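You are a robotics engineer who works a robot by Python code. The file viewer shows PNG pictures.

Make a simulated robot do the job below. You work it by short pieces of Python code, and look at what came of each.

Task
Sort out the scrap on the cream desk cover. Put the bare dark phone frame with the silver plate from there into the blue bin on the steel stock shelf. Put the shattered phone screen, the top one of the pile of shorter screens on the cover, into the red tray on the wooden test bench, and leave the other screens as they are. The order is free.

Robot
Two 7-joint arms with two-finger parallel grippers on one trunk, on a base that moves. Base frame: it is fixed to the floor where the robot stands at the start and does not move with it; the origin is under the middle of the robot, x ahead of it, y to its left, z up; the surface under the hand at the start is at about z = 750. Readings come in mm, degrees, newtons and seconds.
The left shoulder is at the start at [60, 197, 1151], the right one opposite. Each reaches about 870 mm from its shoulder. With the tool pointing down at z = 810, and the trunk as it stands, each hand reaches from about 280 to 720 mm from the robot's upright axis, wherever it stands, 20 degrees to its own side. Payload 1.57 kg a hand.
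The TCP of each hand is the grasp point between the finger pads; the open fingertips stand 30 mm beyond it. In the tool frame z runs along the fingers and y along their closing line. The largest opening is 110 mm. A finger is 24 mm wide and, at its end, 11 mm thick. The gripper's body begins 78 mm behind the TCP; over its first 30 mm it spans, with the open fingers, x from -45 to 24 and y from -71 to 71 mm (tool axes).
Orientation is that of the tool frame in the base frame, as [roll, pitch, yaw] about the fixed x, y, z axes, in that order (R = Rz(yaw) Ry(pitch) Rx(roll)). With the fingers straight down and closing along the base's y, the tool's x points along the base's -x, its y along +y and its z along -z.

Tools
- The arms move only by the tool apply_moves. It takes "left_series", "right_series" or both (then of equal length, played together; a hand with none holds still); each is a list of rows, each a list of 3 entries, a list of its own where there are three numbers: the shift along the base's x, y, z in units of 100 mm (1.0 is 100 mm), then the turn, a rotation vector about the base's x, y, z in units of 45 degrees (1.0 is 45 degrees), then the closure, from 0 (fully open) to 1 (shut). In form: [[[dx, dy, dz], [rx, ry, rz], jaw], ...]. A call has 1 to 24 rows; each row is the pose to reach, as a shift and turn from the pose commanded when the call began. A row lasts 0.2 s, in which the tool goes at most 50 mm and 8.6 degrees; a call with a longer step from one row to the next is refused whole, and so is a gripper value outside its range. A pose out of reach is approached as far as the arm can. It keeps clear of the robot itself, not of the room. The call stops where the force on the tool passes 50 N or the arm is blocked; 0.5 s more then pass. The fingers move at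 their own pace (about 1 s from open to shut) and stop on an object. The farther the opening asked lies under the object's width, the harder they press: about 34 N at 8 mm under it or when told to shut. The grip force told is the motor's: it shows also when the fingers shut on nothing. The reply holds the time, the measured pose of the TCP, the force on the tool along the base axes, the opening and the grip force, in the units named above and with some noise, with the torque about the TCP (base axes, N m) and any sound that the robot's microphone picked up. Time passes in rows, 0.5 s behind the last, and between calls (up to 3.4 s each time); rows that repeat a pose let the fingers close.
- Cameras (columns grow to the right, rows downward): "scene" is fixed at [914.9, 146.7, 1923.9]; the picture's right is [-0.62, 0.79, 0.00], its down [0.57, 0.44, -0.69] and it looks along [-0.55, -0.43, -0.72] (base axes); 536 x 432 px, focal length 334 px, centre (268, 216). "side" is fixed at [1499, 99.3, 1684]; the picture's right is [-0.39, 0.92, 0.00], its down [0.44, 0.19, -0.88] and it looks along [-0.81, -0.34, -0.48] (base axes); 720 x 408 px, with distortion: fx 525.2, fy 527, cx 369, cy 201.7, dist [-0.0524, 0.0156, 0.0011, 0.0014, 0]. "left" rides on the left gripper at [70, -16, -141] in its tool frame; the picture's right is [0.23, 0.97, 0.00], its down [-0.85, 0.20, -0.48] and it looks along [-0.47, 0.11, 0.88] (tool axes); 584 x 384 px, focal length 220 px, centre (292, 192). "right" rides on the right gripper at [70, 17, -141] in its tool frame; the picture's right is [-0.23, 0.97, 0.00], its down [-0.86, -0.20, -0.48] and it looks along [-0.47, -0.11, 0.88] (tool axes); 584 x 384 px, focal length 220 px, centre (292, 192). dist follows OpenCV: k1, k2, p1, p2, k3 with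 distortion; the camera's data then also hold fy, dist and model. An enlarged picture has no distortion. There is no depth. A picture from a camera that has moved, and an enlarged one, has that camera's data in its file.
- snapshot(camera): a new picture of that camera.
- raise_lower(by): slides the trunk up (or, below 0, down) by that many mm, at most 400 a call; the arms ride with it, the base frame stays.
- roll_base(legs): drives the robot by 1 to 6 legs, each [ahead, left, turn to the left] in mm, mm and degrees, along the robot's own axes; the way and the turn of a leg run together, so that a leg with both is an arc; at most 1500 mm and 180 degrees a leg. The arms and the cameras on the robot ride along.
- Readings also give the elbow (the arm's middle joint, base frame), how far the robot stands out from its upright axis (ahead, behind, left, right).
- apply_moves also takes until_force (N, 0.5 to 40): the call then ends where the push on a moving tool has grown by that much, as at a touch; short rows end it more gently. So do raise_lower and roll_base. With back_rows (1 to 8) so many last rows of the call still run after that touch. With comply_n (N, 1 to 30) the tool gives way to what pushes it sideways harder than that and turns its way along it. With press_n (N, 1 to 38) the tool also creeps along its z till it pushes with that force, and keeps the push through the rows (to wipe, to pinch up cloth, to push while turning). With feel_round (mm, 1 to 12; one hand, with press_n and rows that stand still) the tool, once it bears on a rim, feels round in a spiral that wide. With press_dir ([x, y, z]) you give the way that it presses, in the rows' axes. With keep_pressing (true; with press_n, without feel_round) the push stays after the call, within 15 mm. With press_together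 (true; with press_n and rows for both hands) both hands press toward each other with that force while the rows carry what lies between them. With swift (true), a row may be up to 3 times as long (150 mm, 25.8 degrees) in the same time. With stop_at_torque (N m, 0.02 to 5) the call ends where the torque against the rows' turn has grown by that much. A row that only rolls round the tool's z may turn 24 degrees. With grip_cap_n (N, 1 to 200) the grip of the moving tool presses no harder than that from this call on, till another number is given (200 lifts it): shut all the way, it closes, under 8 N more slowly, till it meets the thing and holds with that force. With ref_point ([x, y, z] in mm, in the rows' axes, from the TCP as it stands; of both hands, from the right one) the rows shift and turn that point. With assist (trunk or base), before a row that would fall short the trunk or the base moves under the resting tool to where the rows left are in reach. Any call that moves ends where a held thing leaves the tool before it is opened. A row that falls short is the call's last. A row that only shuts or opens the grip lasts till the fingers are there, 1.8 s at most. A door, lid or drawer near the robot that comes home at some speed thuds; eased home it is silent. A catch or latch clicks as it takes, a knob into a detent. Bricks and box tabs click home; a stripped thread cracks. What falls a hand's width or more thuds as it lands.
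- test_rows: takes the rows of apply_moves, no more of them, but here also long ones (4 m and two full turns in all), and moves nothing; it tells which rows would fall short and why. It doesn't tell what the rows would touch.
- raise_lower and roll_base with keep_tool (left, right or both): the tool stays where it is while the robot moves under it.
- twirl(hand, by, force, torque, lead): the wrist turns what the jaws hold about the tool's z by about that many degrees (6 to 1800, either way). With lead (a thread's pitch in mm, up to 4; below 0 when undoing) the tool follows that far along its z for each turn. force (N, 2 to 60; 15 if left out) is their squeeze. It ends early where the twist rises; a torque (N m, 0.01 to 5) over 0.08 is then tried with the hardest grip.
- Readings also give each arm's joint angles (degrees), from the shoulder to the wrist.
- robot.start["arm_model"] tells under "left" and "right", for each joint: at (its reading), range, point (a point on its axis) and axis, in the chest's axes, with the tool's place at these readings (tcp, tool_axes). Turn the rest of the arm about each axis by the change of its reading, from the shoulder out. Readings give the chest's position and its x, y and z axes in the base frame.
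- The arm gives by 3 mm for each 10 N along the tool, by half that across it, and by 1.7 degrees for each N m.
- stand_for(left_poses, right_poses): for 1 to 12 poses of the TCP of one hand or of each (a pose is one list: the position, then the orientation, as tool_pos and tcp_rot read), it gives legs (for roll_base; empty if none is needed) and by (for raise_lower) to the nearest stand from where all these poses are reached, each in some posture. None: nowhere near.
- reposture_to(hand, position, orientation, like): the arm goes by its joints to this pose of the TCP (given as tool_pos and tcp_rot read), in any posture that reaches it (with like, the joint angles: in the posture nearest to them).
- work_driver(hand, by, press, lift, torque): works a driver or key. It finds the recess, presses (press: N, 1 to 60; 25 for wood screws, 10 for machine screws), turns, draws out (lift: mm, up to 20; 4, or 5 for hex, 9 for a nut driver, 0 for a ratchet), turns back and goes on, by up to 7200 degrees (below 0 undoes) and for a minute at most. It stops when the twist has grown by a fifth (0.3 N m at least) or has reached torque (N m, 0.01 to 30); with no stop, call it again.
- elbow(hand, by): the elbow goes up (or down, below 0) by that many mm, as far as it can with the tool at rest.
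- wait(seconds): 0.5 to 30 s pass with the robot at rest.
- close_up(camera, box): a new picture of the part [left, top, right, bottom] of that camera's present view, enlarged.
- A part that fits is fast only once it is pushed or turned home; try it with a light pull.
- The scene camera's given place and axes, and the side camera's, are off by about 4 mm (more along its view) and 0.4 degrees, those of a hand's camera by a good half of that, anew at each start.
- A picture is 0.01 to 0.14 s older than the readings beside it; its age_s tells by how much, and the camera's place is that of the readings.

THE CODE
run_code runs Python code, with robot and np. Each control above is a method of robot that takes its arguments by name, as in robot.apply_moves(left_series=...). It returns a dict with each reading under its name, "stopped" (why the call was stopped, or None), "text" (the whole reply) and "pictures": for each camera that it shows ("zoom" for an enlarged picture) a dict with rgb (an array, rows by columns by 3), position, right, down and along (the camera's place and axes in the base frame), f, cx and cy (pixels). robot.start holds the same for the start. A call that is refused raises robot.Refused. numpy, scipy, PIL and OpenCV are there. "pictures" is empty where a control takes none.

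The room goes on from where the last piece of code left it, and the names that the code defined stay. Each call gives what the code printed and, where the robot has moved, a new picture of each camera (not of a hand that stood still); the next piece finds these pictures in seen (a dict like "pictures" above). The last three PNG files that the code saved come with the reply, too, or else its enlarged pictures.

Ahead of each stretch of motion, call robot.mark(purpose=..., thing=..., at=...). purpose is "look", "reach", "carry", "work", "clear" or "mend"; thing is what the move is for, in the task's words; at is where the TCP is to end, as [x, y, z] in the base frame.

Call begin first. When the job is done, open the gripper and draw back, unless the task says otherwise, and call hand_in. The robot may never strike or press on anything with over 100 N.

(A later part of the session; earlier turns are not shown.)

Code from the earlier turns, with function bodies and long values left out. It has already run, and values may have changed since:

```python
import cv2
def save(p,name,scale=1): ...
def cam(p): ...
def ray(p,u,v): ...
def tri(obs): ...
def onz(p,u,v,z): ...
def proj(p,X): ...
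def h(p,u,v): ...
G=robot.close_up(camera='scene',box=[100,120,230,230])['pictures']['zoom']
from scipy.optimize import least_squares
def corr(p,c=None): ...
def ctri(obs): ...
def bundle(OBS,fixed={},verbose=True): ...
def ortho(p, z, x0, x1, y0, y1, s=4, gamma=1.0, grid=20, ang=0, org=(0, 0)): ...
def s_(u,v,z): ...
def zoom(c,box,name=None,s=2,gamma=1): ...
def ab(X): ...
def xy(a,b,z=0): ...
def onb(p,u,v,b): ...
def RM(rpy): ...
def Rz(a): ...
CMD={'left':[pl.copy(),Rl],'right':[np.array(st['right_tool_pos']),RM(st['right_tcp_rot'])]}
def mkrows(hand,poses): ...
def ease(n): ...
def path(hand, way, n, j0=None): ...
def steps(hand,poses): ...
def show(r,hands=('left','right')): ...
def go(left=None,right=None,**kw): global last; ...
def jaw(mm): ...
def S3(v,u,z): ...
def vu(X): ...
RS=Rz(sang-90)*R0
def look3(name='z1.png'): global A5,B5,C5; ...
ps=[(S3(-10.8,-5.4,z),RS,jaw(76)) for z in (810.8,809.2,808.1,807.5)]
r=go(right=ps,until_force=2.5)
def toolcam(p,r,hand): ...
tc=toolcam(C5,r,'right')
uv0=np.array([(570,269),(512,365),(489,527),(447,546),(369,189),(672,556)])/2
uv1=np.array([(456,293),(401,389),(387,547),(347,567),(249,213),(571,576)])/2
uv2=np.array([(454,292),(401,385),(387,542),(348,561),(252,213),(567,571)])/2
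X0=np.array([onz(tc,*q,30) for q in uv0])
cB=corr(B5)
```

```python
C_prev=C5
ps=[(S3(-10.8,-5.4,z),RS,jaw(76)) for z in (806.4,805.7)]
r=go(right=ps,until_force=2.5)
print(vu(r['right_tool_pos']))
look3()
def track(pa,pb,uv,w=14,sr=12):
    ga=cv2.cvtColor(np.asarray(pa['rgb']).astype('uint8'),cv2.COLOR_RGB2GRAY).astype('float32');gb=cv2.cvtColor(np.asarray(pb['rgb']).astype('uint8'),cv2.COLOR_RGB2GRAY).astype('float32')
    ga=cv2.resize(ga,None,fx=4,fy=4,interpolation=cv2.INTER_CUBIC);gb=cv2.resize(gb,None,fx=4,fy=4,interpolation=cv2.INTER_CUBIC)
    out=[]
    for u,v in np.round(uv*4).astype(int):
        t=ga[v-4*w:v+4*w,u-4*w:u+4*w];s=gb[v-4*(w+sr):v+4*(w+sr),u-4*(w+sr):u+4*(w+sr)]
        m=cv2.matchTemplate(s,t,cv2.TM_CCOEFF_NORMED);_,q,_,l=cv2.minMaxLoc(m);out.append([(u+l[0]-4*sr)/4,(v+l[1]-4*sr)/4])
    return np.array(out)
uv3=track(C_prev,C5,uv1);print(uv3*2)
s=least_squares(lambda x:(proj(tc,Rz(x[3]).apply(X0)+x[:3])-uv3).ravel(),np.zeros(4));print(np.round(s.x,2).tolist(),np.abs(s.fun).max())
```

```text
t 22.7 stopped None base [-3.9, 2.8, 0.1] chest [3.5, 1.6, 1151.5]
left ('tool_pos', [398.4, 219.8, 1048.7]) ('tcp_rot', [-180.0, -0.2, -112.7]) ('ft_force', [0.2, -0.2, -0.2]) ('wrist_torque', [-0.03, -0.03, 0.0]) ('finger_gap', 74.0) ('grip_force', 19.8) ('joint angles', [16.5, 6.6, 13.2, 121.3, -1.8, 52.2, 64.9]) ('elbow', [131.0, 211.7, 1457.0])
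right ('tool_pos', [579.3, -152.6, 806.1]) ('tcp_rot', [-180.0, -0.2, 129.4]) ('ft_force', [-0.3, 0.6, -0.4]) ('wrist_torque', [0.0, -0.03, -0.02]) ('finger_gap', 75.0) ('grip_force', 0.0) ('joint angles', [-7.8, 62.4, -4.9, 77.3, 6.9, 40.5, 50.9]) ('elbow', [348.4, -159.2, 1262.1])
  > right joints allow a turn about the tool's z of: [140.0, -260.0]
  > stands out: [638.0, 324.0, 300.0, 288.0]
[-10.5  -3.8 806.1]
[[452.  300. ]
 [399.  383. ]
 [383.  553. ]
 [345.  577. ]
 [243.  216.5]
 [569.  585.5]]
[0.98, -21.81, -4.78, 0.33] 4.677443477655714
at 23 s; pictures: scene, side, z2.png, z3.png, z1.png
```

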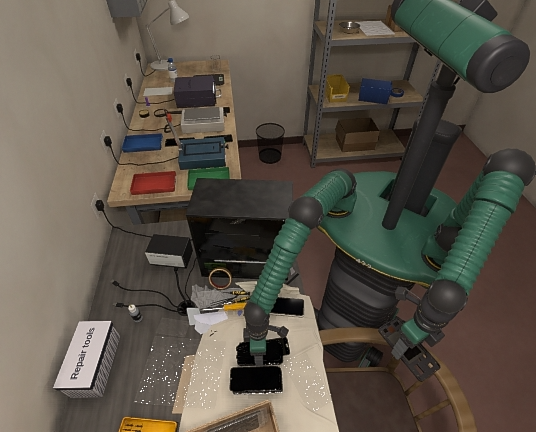

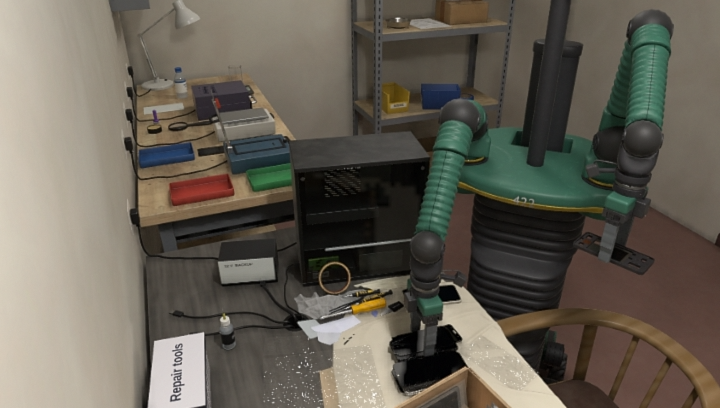

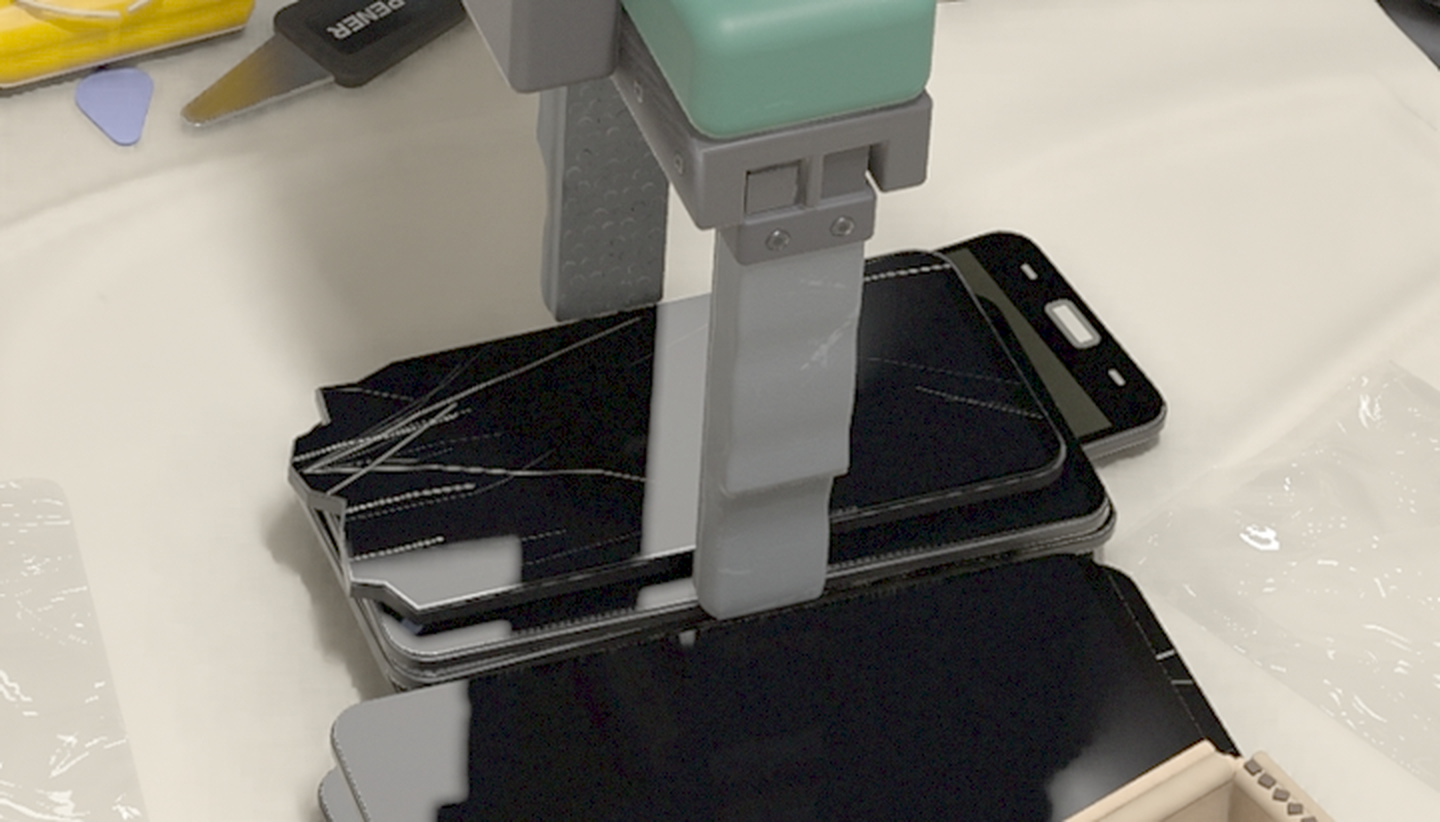

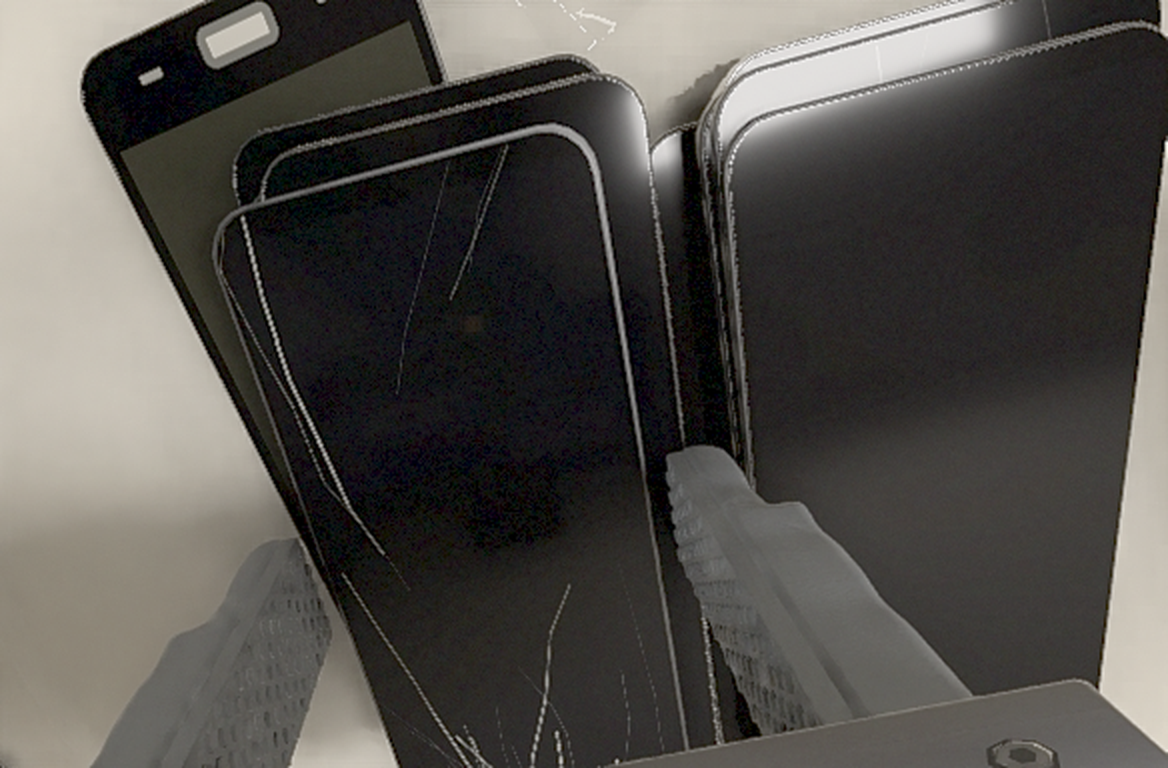

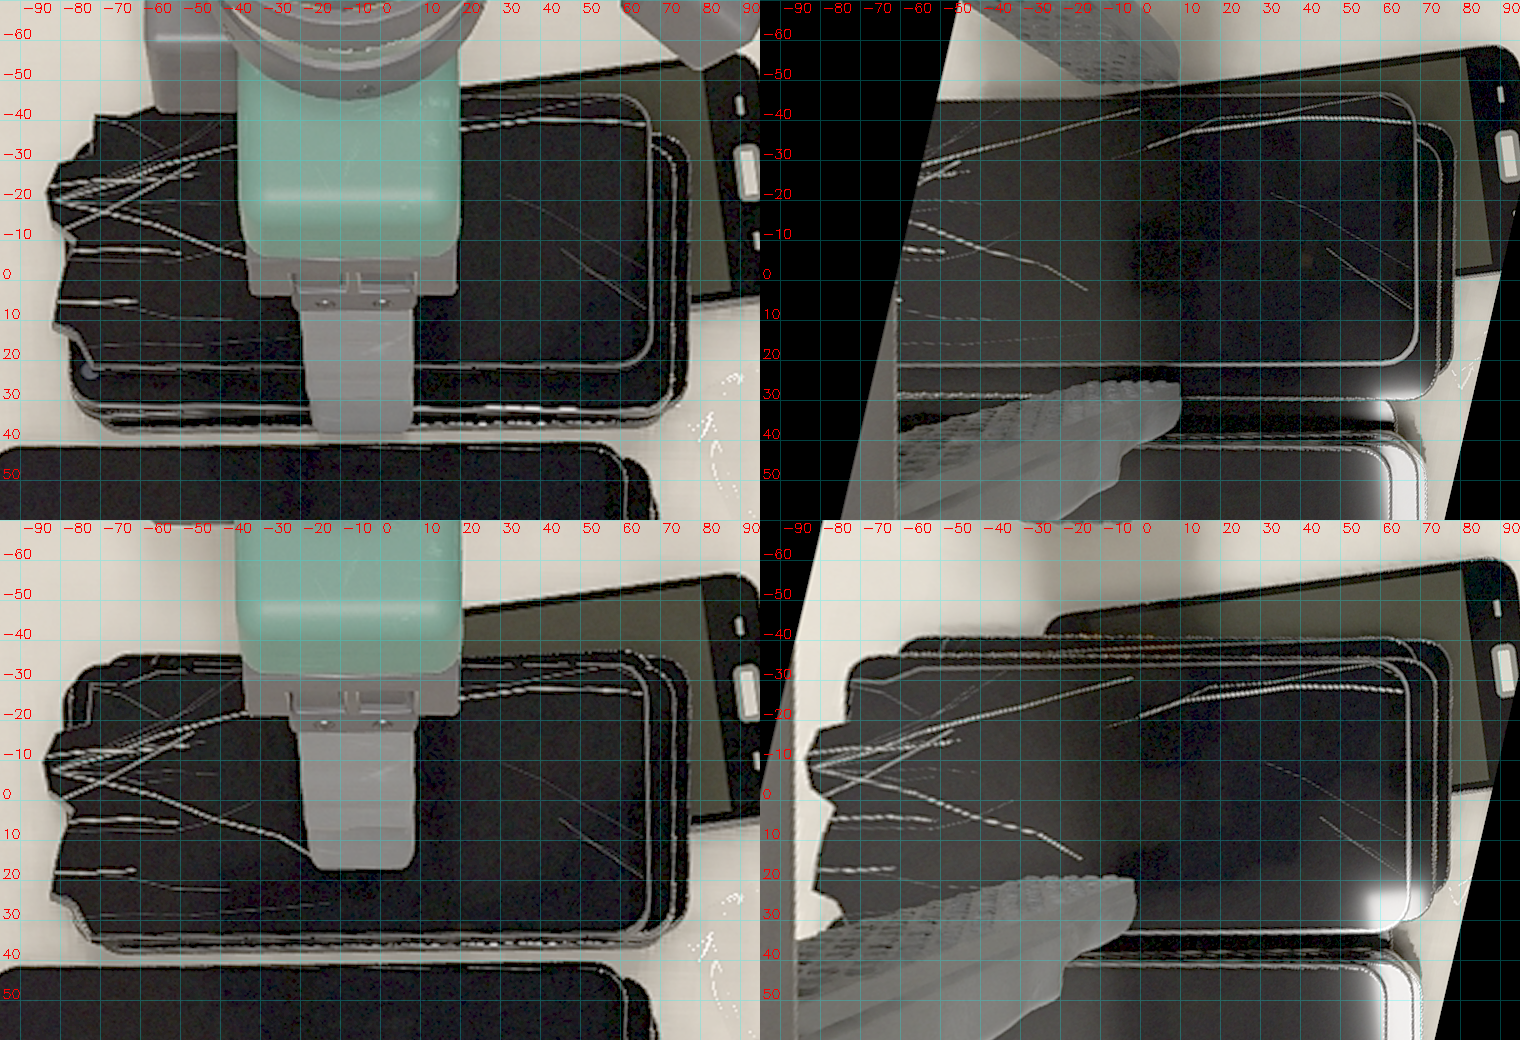

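```python
p0=CMD['right'][0].copy()
r=go(right=[(p0,RS,1.0)],grip_cap_n=15)
print(vu(r['right_tool_pos']))
look3()
```

```text
t 23.7 stopped None base [-3.9, 2.8, 0.1] chest [3.6, 1.5, 1151.4]
left ('tool_pos', [398.5, 219.8, 1048.7]) ('tcp_rot', [179.9, -0.2, -112.7]) ('ft_force', [0.0, 0.2, -0.4]) ('wrist_torque', [0.03, 0.01, 0.02]) ('finger_gap', 74.0) ('grip_force', 19.3) ('joint angles', [16.5, 6.6, 13.2, 121.3, -1.8, 52.2, 64.9]) ('elbow', [131.0, 211.7, 1457.0])
right ('tool_pos', [580.7, -155.1, 806.0]) ('tcp_rot', [-179.8, -0.2, 129.4]) ('ft_force', [1.4, -0.2, 0.0]) ('wrist_torque', [0.02, 0.0, 0.03]) ('finger_gap', 66.5) ('grip_force', 12.6) ('joint angles', [-7.8, 62.5, -5.0, 77.1, 6.9, 40.9, 50.9]) ('elbow', [349.8, -163.1, 1263.7])
  > right joints allow a turn about the tool's z of: [140.0, -260.0]
  > stands out: [639.0, 324.0, 300.0, 288.0]
[-11.   -6.7 806. ]
at 24 s; pictures: scene, right, side, z2.png, z3.png, z1.png
```

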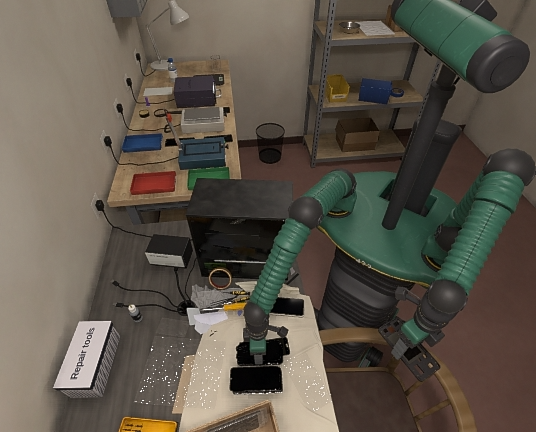

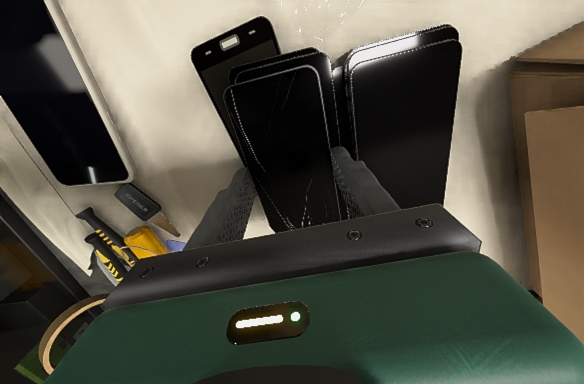

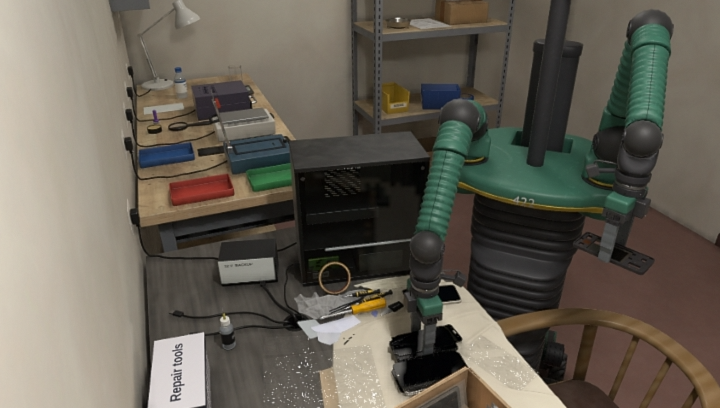

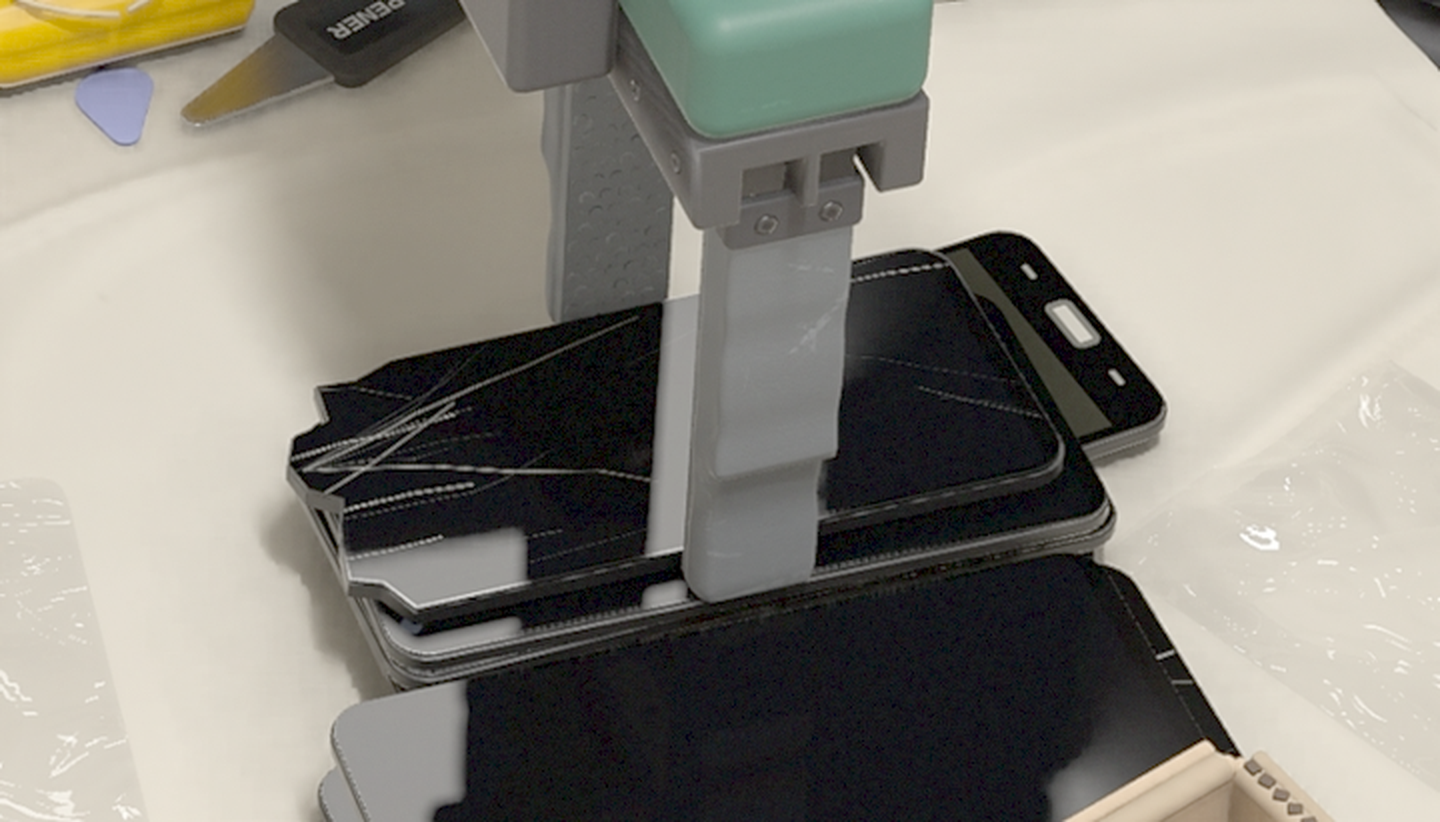

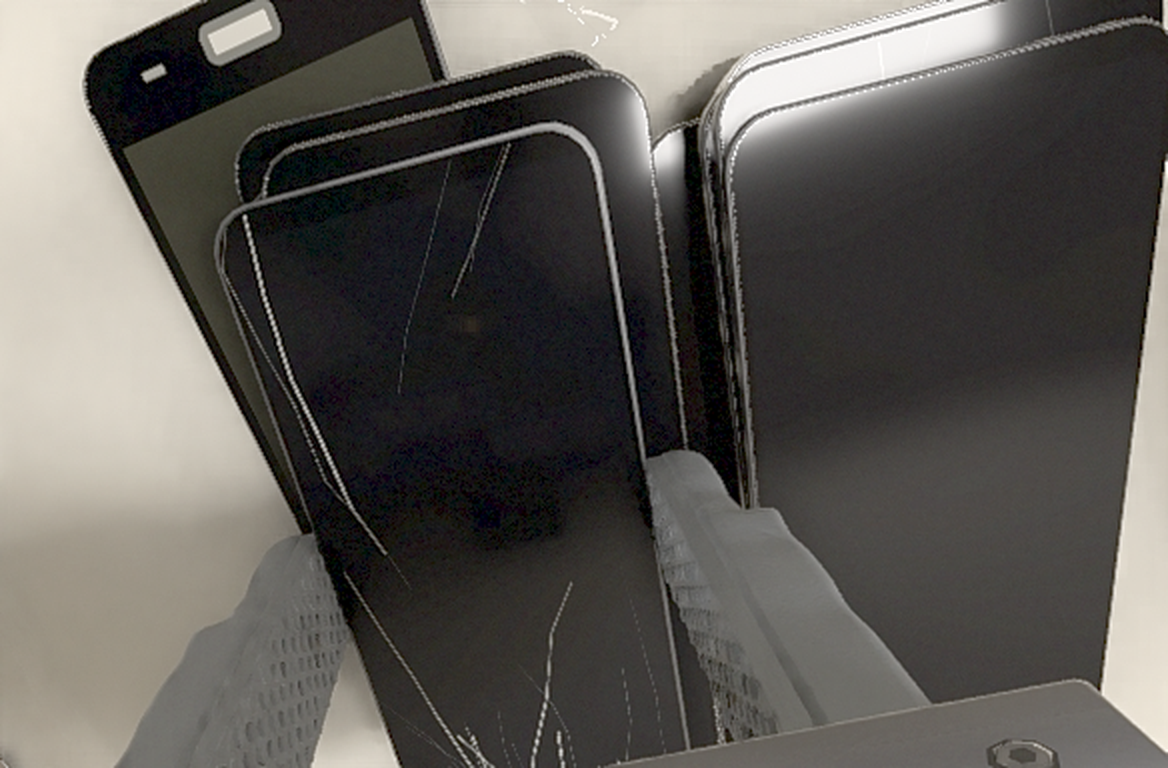

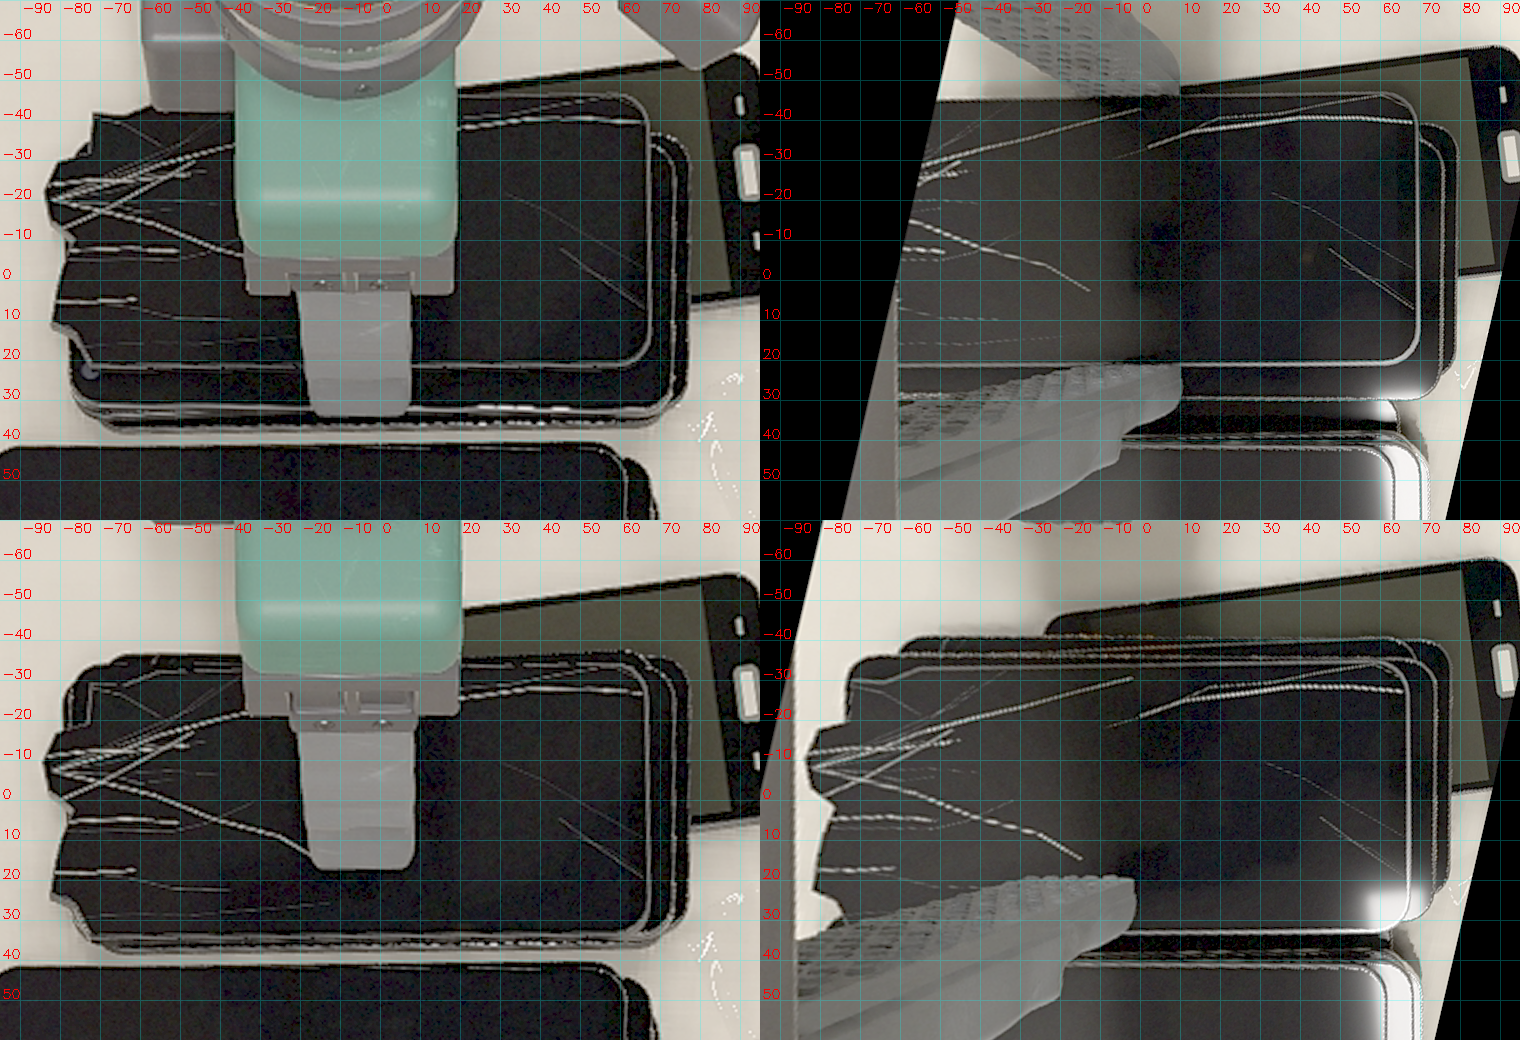

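```python
robot.mark(purpose='carry',thing='shattered phone screen',at=[291,-1023,894])
C_grip=C5
p0=CMD['right'][0].copy()
ps=[(p0+[0,0,55*e],RS,1.0) for e in ease(6)]
r=go(right=ps,grip_cap_n=18)
C5=zoom('right',[170,35,460,225],'z1.png',gamma=.5)
G2=zoom('scene',[130,95,290,224],'z2.png',gamma=.7);H2=zoom('side',[160,85,340,215],'z3.png',gamma=.7)
```

```text
t 25.2 stopped None base [-3.9, 2.8, 0.1] chest [3.5, 1.6, 1151.5]
left ('tool_pos', [398.4, 219.8, 1048.7]) ('tcp_rot', [-180.0, -0.2, -112.7]) ('ft_force', [-0.2, 0.6, -0.8]) ('wrist_torque', [-0.03, -0.01, 0.01]) ('finger_gap', 74.0) ('grip_force', 19.1) ('joint angles', [16.5, 6.6, 13.2, 121.3, -1.8, 52.2, 64.9]) ('elbow', [131.0, 211.7, 1457.0])
right ('tool_pos', [578.3, -154.1, 861.7]) ('tcp_rot', [-179.9, 0.2, 129.3]) ('ft_force', [-0.2, 1.1, -0.9]) ('wrist_torque', [-0.03, -0.05, -0.01]) ('finger_gap', 66.7) ('grip_force', 17.1) ('joint angles', [-8.8, 54.9, -5.9, 80.3, 6.4, 45.0, 51.4]) ('elbow', [329.9, -159.4, 1300.5])
  > right joints allow a turn about the tool's z of: [140.0, -260.0]
  > stands out: [637.0, 325.0, 300.0, 288.0]
at 25 s; pictures: scene, right, side, z1.png, z2.png, z3.png
```

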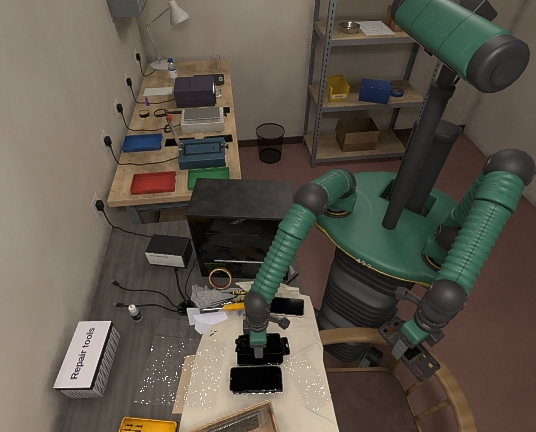

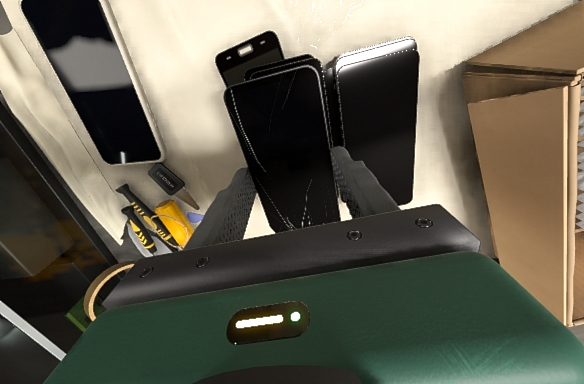

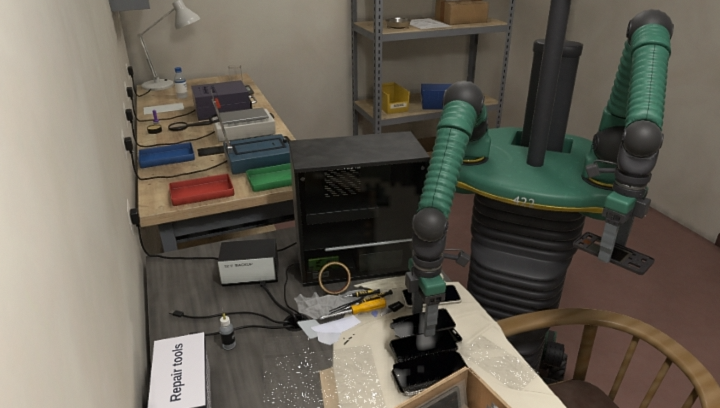

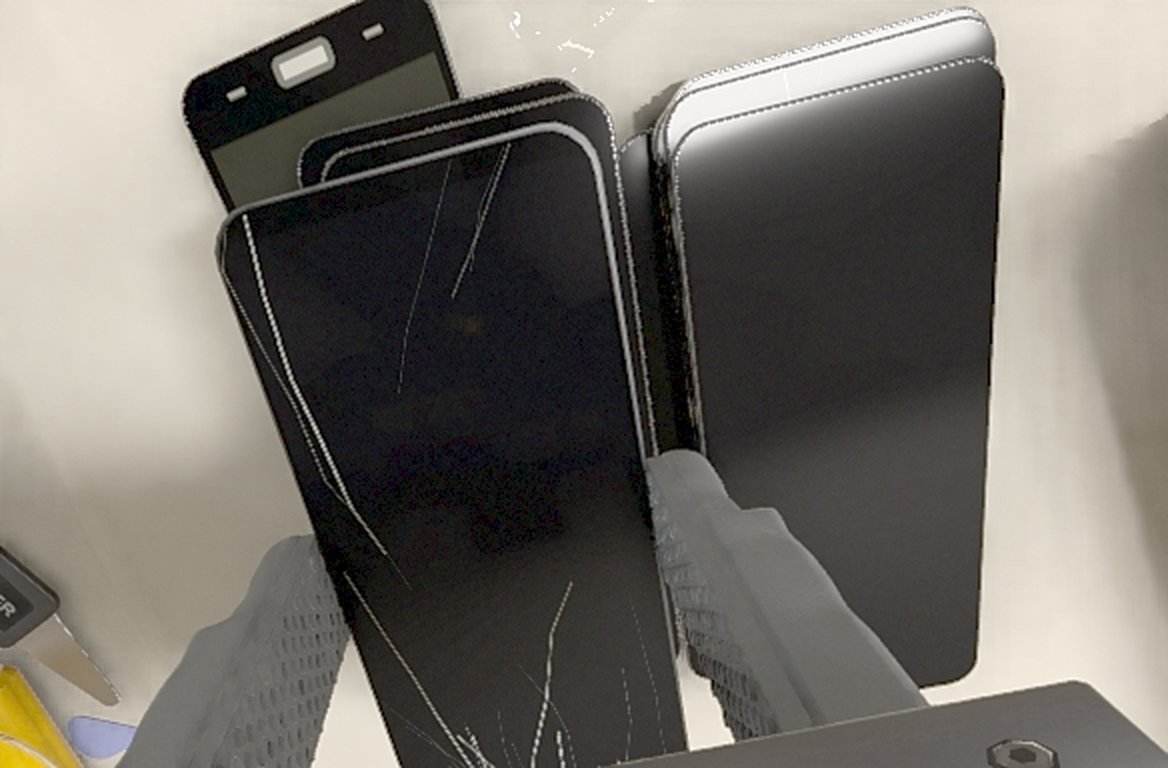

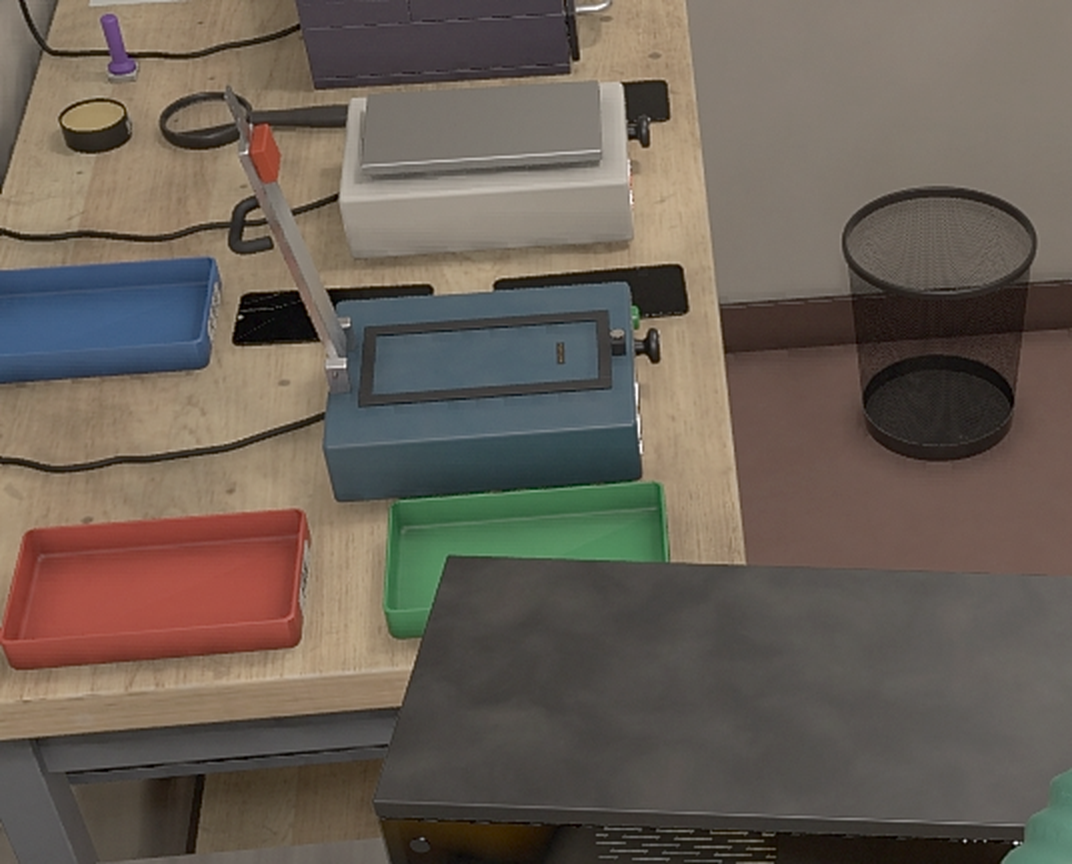

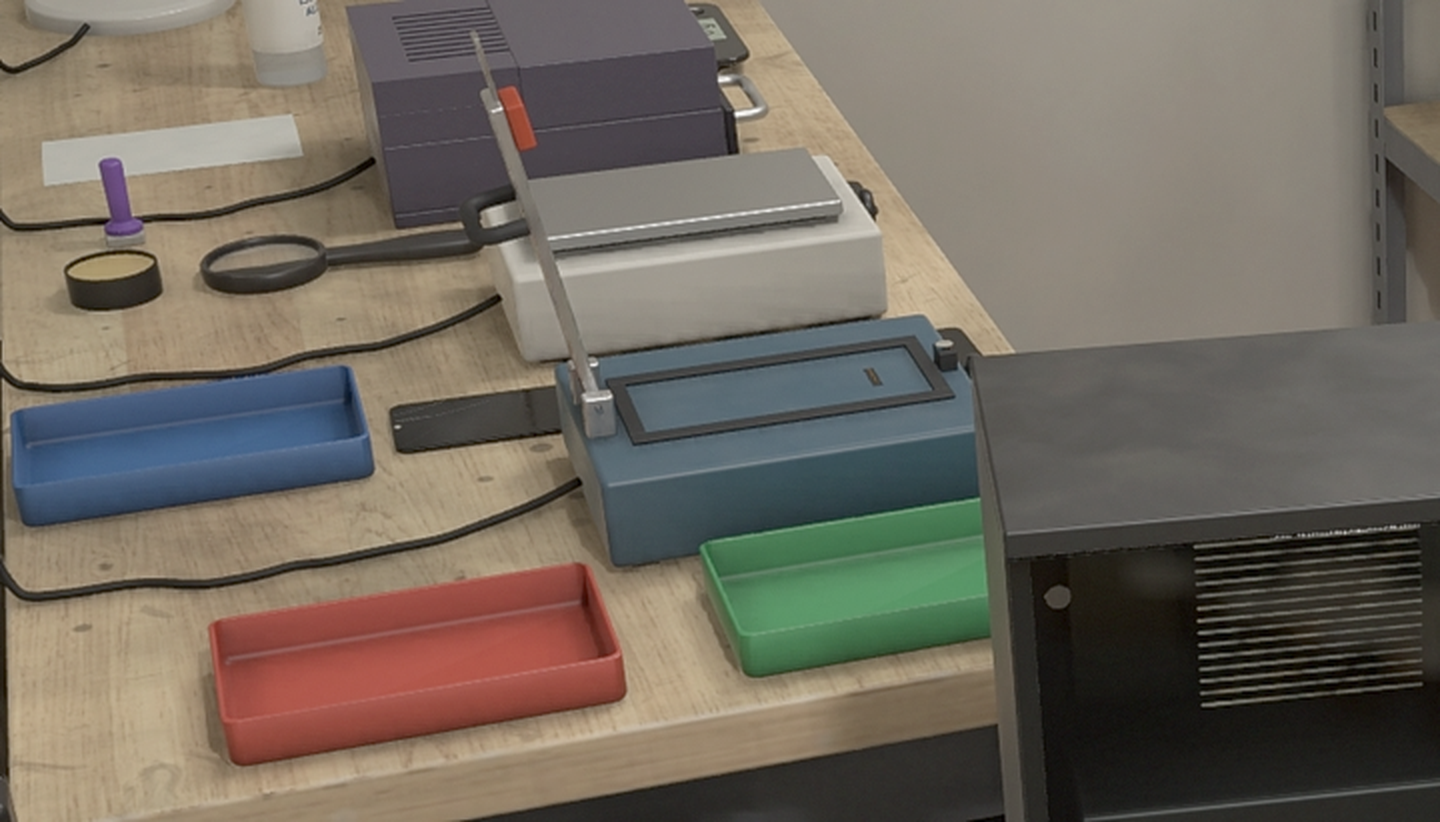

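```python
for n,o in {'lid tip':[h(G2,229,89),h(H2,475,34)],'lid corner':[h(G2,245,153),h(H2,493,110)],'hinge':[h(G2,337,374),h(H2,599,410)],'tester corner':[h(G2,328,447),h(H2,606,484)],'green':[h(G2,390,613),h(H2,741,635)],'latch':[h(G2,617,334),h(H2,944,344)]}.items():
    X,rr=ctri(o);print(n,ab(X),rr)
cg=corr(G2)
print('bench edge',ab(onz(cg,745/2,562/2,861)),ab(onz(cg,688/2,0,861)))
print('tray rim',[ab(onz(corr(G),u/2,v/2,888)) for u,v in ((260,559),(291,425),(620,399),(608,532))])
print('tray rim side',[ab(onz(corr(H2),u/2,v/2,888)) for u,v in ((226,724),(207,621),(588,561),(624,656))])
print('pc',[ab(s_(u,v,1120)) for u,v in ((468,537),(492,448),(731,454),(731,546))])
print('waste',ab(onz(cg,938/2,418/2,0)))
Zb=zoom('scene',[300,270,420,380],'z1.png',gamma=.5);Zl=zoom('left',[310,0,584,180],'z2.png',gamma=.5);Zs=zoom('side',[440,240,640,400],'z3.png',gamma=.5)
```

```text
lid tip [ 836.9 -706.6 1150.7] [0.0, 0.0]
lid corner [ 834.1 -691.4 1111.5] [0.8, 0.8]
hinge [ 802.9 -672.8  936.8] [0.1, 0.1]
tester corner [ 810.5 -611.8  916.9] [0.6, 0.6]
green [ 766.8 -460.3  884.8] [1.8, 1.8]
latch [ 594.9 -700.1  935.2] [0.0, 0.0]
bench edge [ 515.6 -509.5  861. ] [  510.3 -1374.4   861. ]
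tray rim [array([1028.8, -456.3,  888. ]), array([1029. , -579.5,  888. ]), array([ 829.5, -579.2,  888. ]), array([ 828.8, -454.3,  888. ])]
tray rim side [array([1027.8, -455.9,  888. ]), array([1029.6, -580.4,  888. ]), array([ 829.7, -578.6,  888. ]), array([ 829.9, -455.7,  888. ])]
pc [array([ 712.9,  -41.9, 1120. ]), array([ 684.8, -221.1, 1120. ]), array([ 337.6, -162.7, 1120. ]), array([ 370. ,   18.6, 1120. ])]
waste [  199.9 -1811.1    -0. ]
at 25 s; pictures: z1.png, z2.png, z3.png
```

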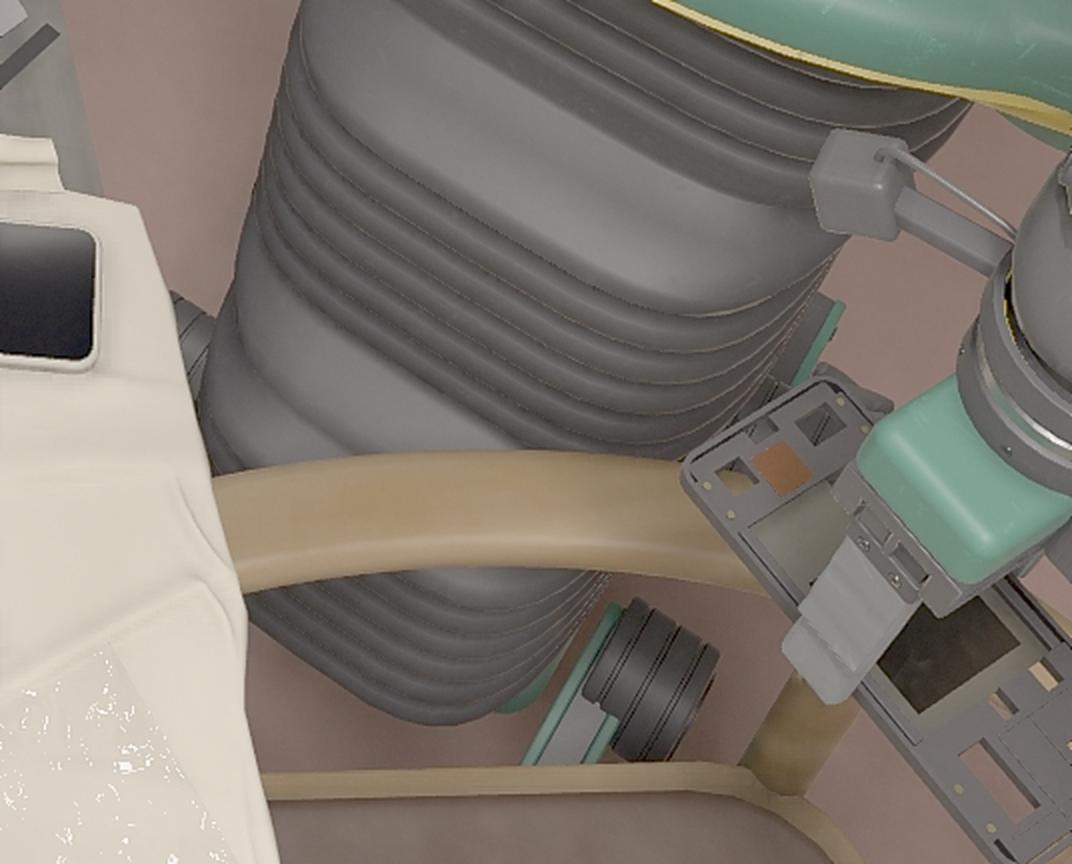

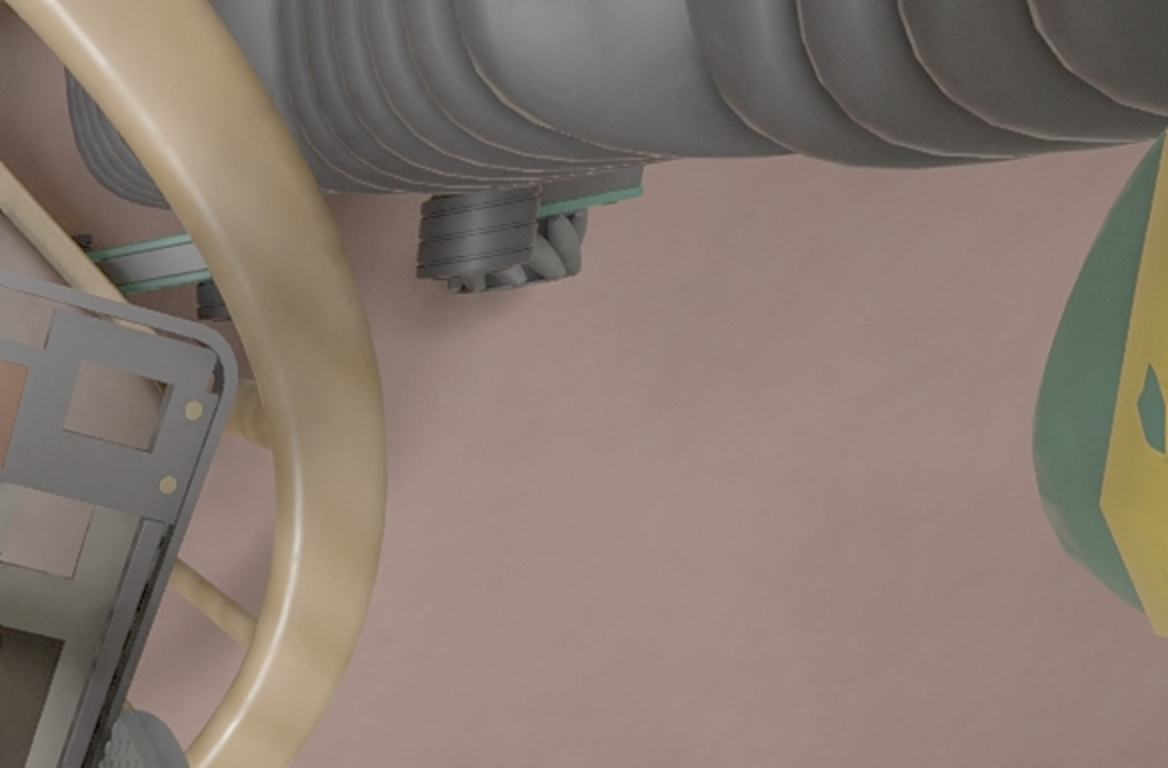

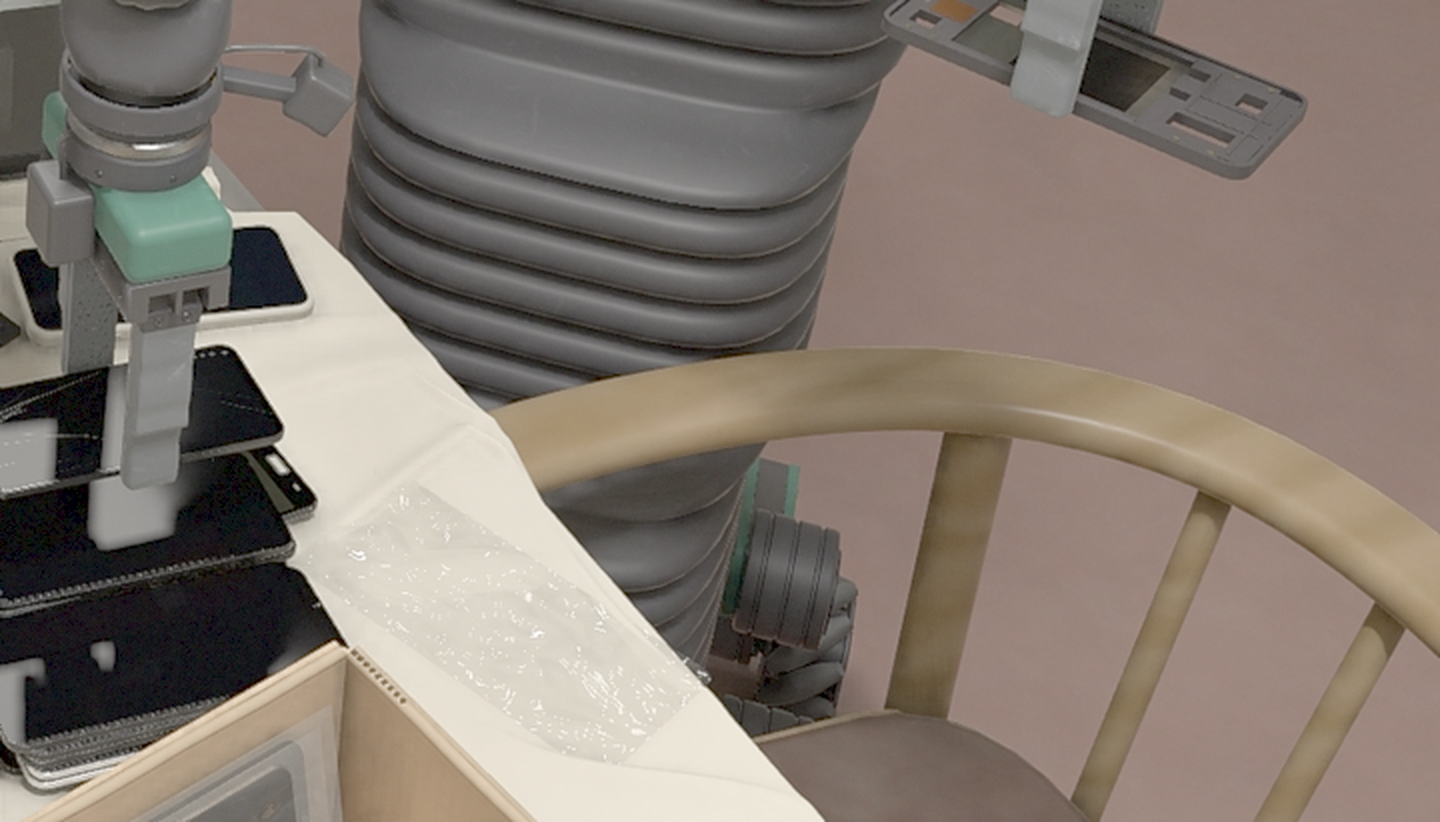

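```python
cl=corr(Zl);cb=corr(Zb);cs=corr(Zs)
print('rear plate corner',ctri([h(Zl,640,192),h(Zb,843,305),h(Zs,797,467)]))
for z in (0,60,120,180): print(z,'rear wheel',onz(cl,585/2,270/2,z),onz(cl,450/2,293/2,z),'beam',onz(cl,90/2,255/2,z),onz(cl,125/2,293/2,z),'motor',onz(cl,200/2,320/2,z),'scene beam',onz(cb,525/2,765/2,z),onz(cb,590/2,763/2,z),onz(cb,718/2,655/2,z))
Z1=zoom('left',[150,0,420,180],'z1.png',gamma=.45);Z2=zoom('scene',[270,340,400,432],'z2.png',gamma=.45);Z3=zoom('scene',[270,190,350,300],'z3.png',gamma=.55)
```

```text
rear plate corner (array([-240.1,  168.2,  223.2]), [2.8, 1.2, 1.9])
0 rear wheel [-339.8  234.2    0. ] [-195.6  232.2    0. ] beam [195.3 129.3   0. ] [160. 172.   0.] motor [ 78.7 212.5   0. ] scene beam [ 84.3 135.6   0. ] [ 55.1 171.3   0. ] [-70.8 210.6   0. ]
60 rear wheel [-303.3  229.9   60. ] [-166.3  228.    60. ] beam [204.8 130.3  60. ] [171.4 170.8  60. ] motor [ 94.2 209.3  60. ] scene beam [110.2 136.   60. ] [ 81.9 170.5  60. ] [-40.1 208.6  60. ]
120 rear wheel [-266.8  225.6  120. ] [-137.1  223.8  120. ] beam [214.4 131.3 120. ] [182.7 169.6 120. ] motor [109.6 206.1 120. ] scene beam [136.2 136.3 120. ] [108.7 169.7 120. ] [ -9.3 206.6 120. ]
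180 rear wheel [-230.2  221.3  180. ] [-107.8  219.6  180. ] beam [224.  132.3 180. ] [194.1 168.4 180. ] motor [125.1 202.9 180. ] scene beam [162.1 136.6 180. ] [135.5 168.9 180. ] [ 21.4 204.6 180. ]
at 25 s; pictures: z1.png, z2.png, z3.png
```

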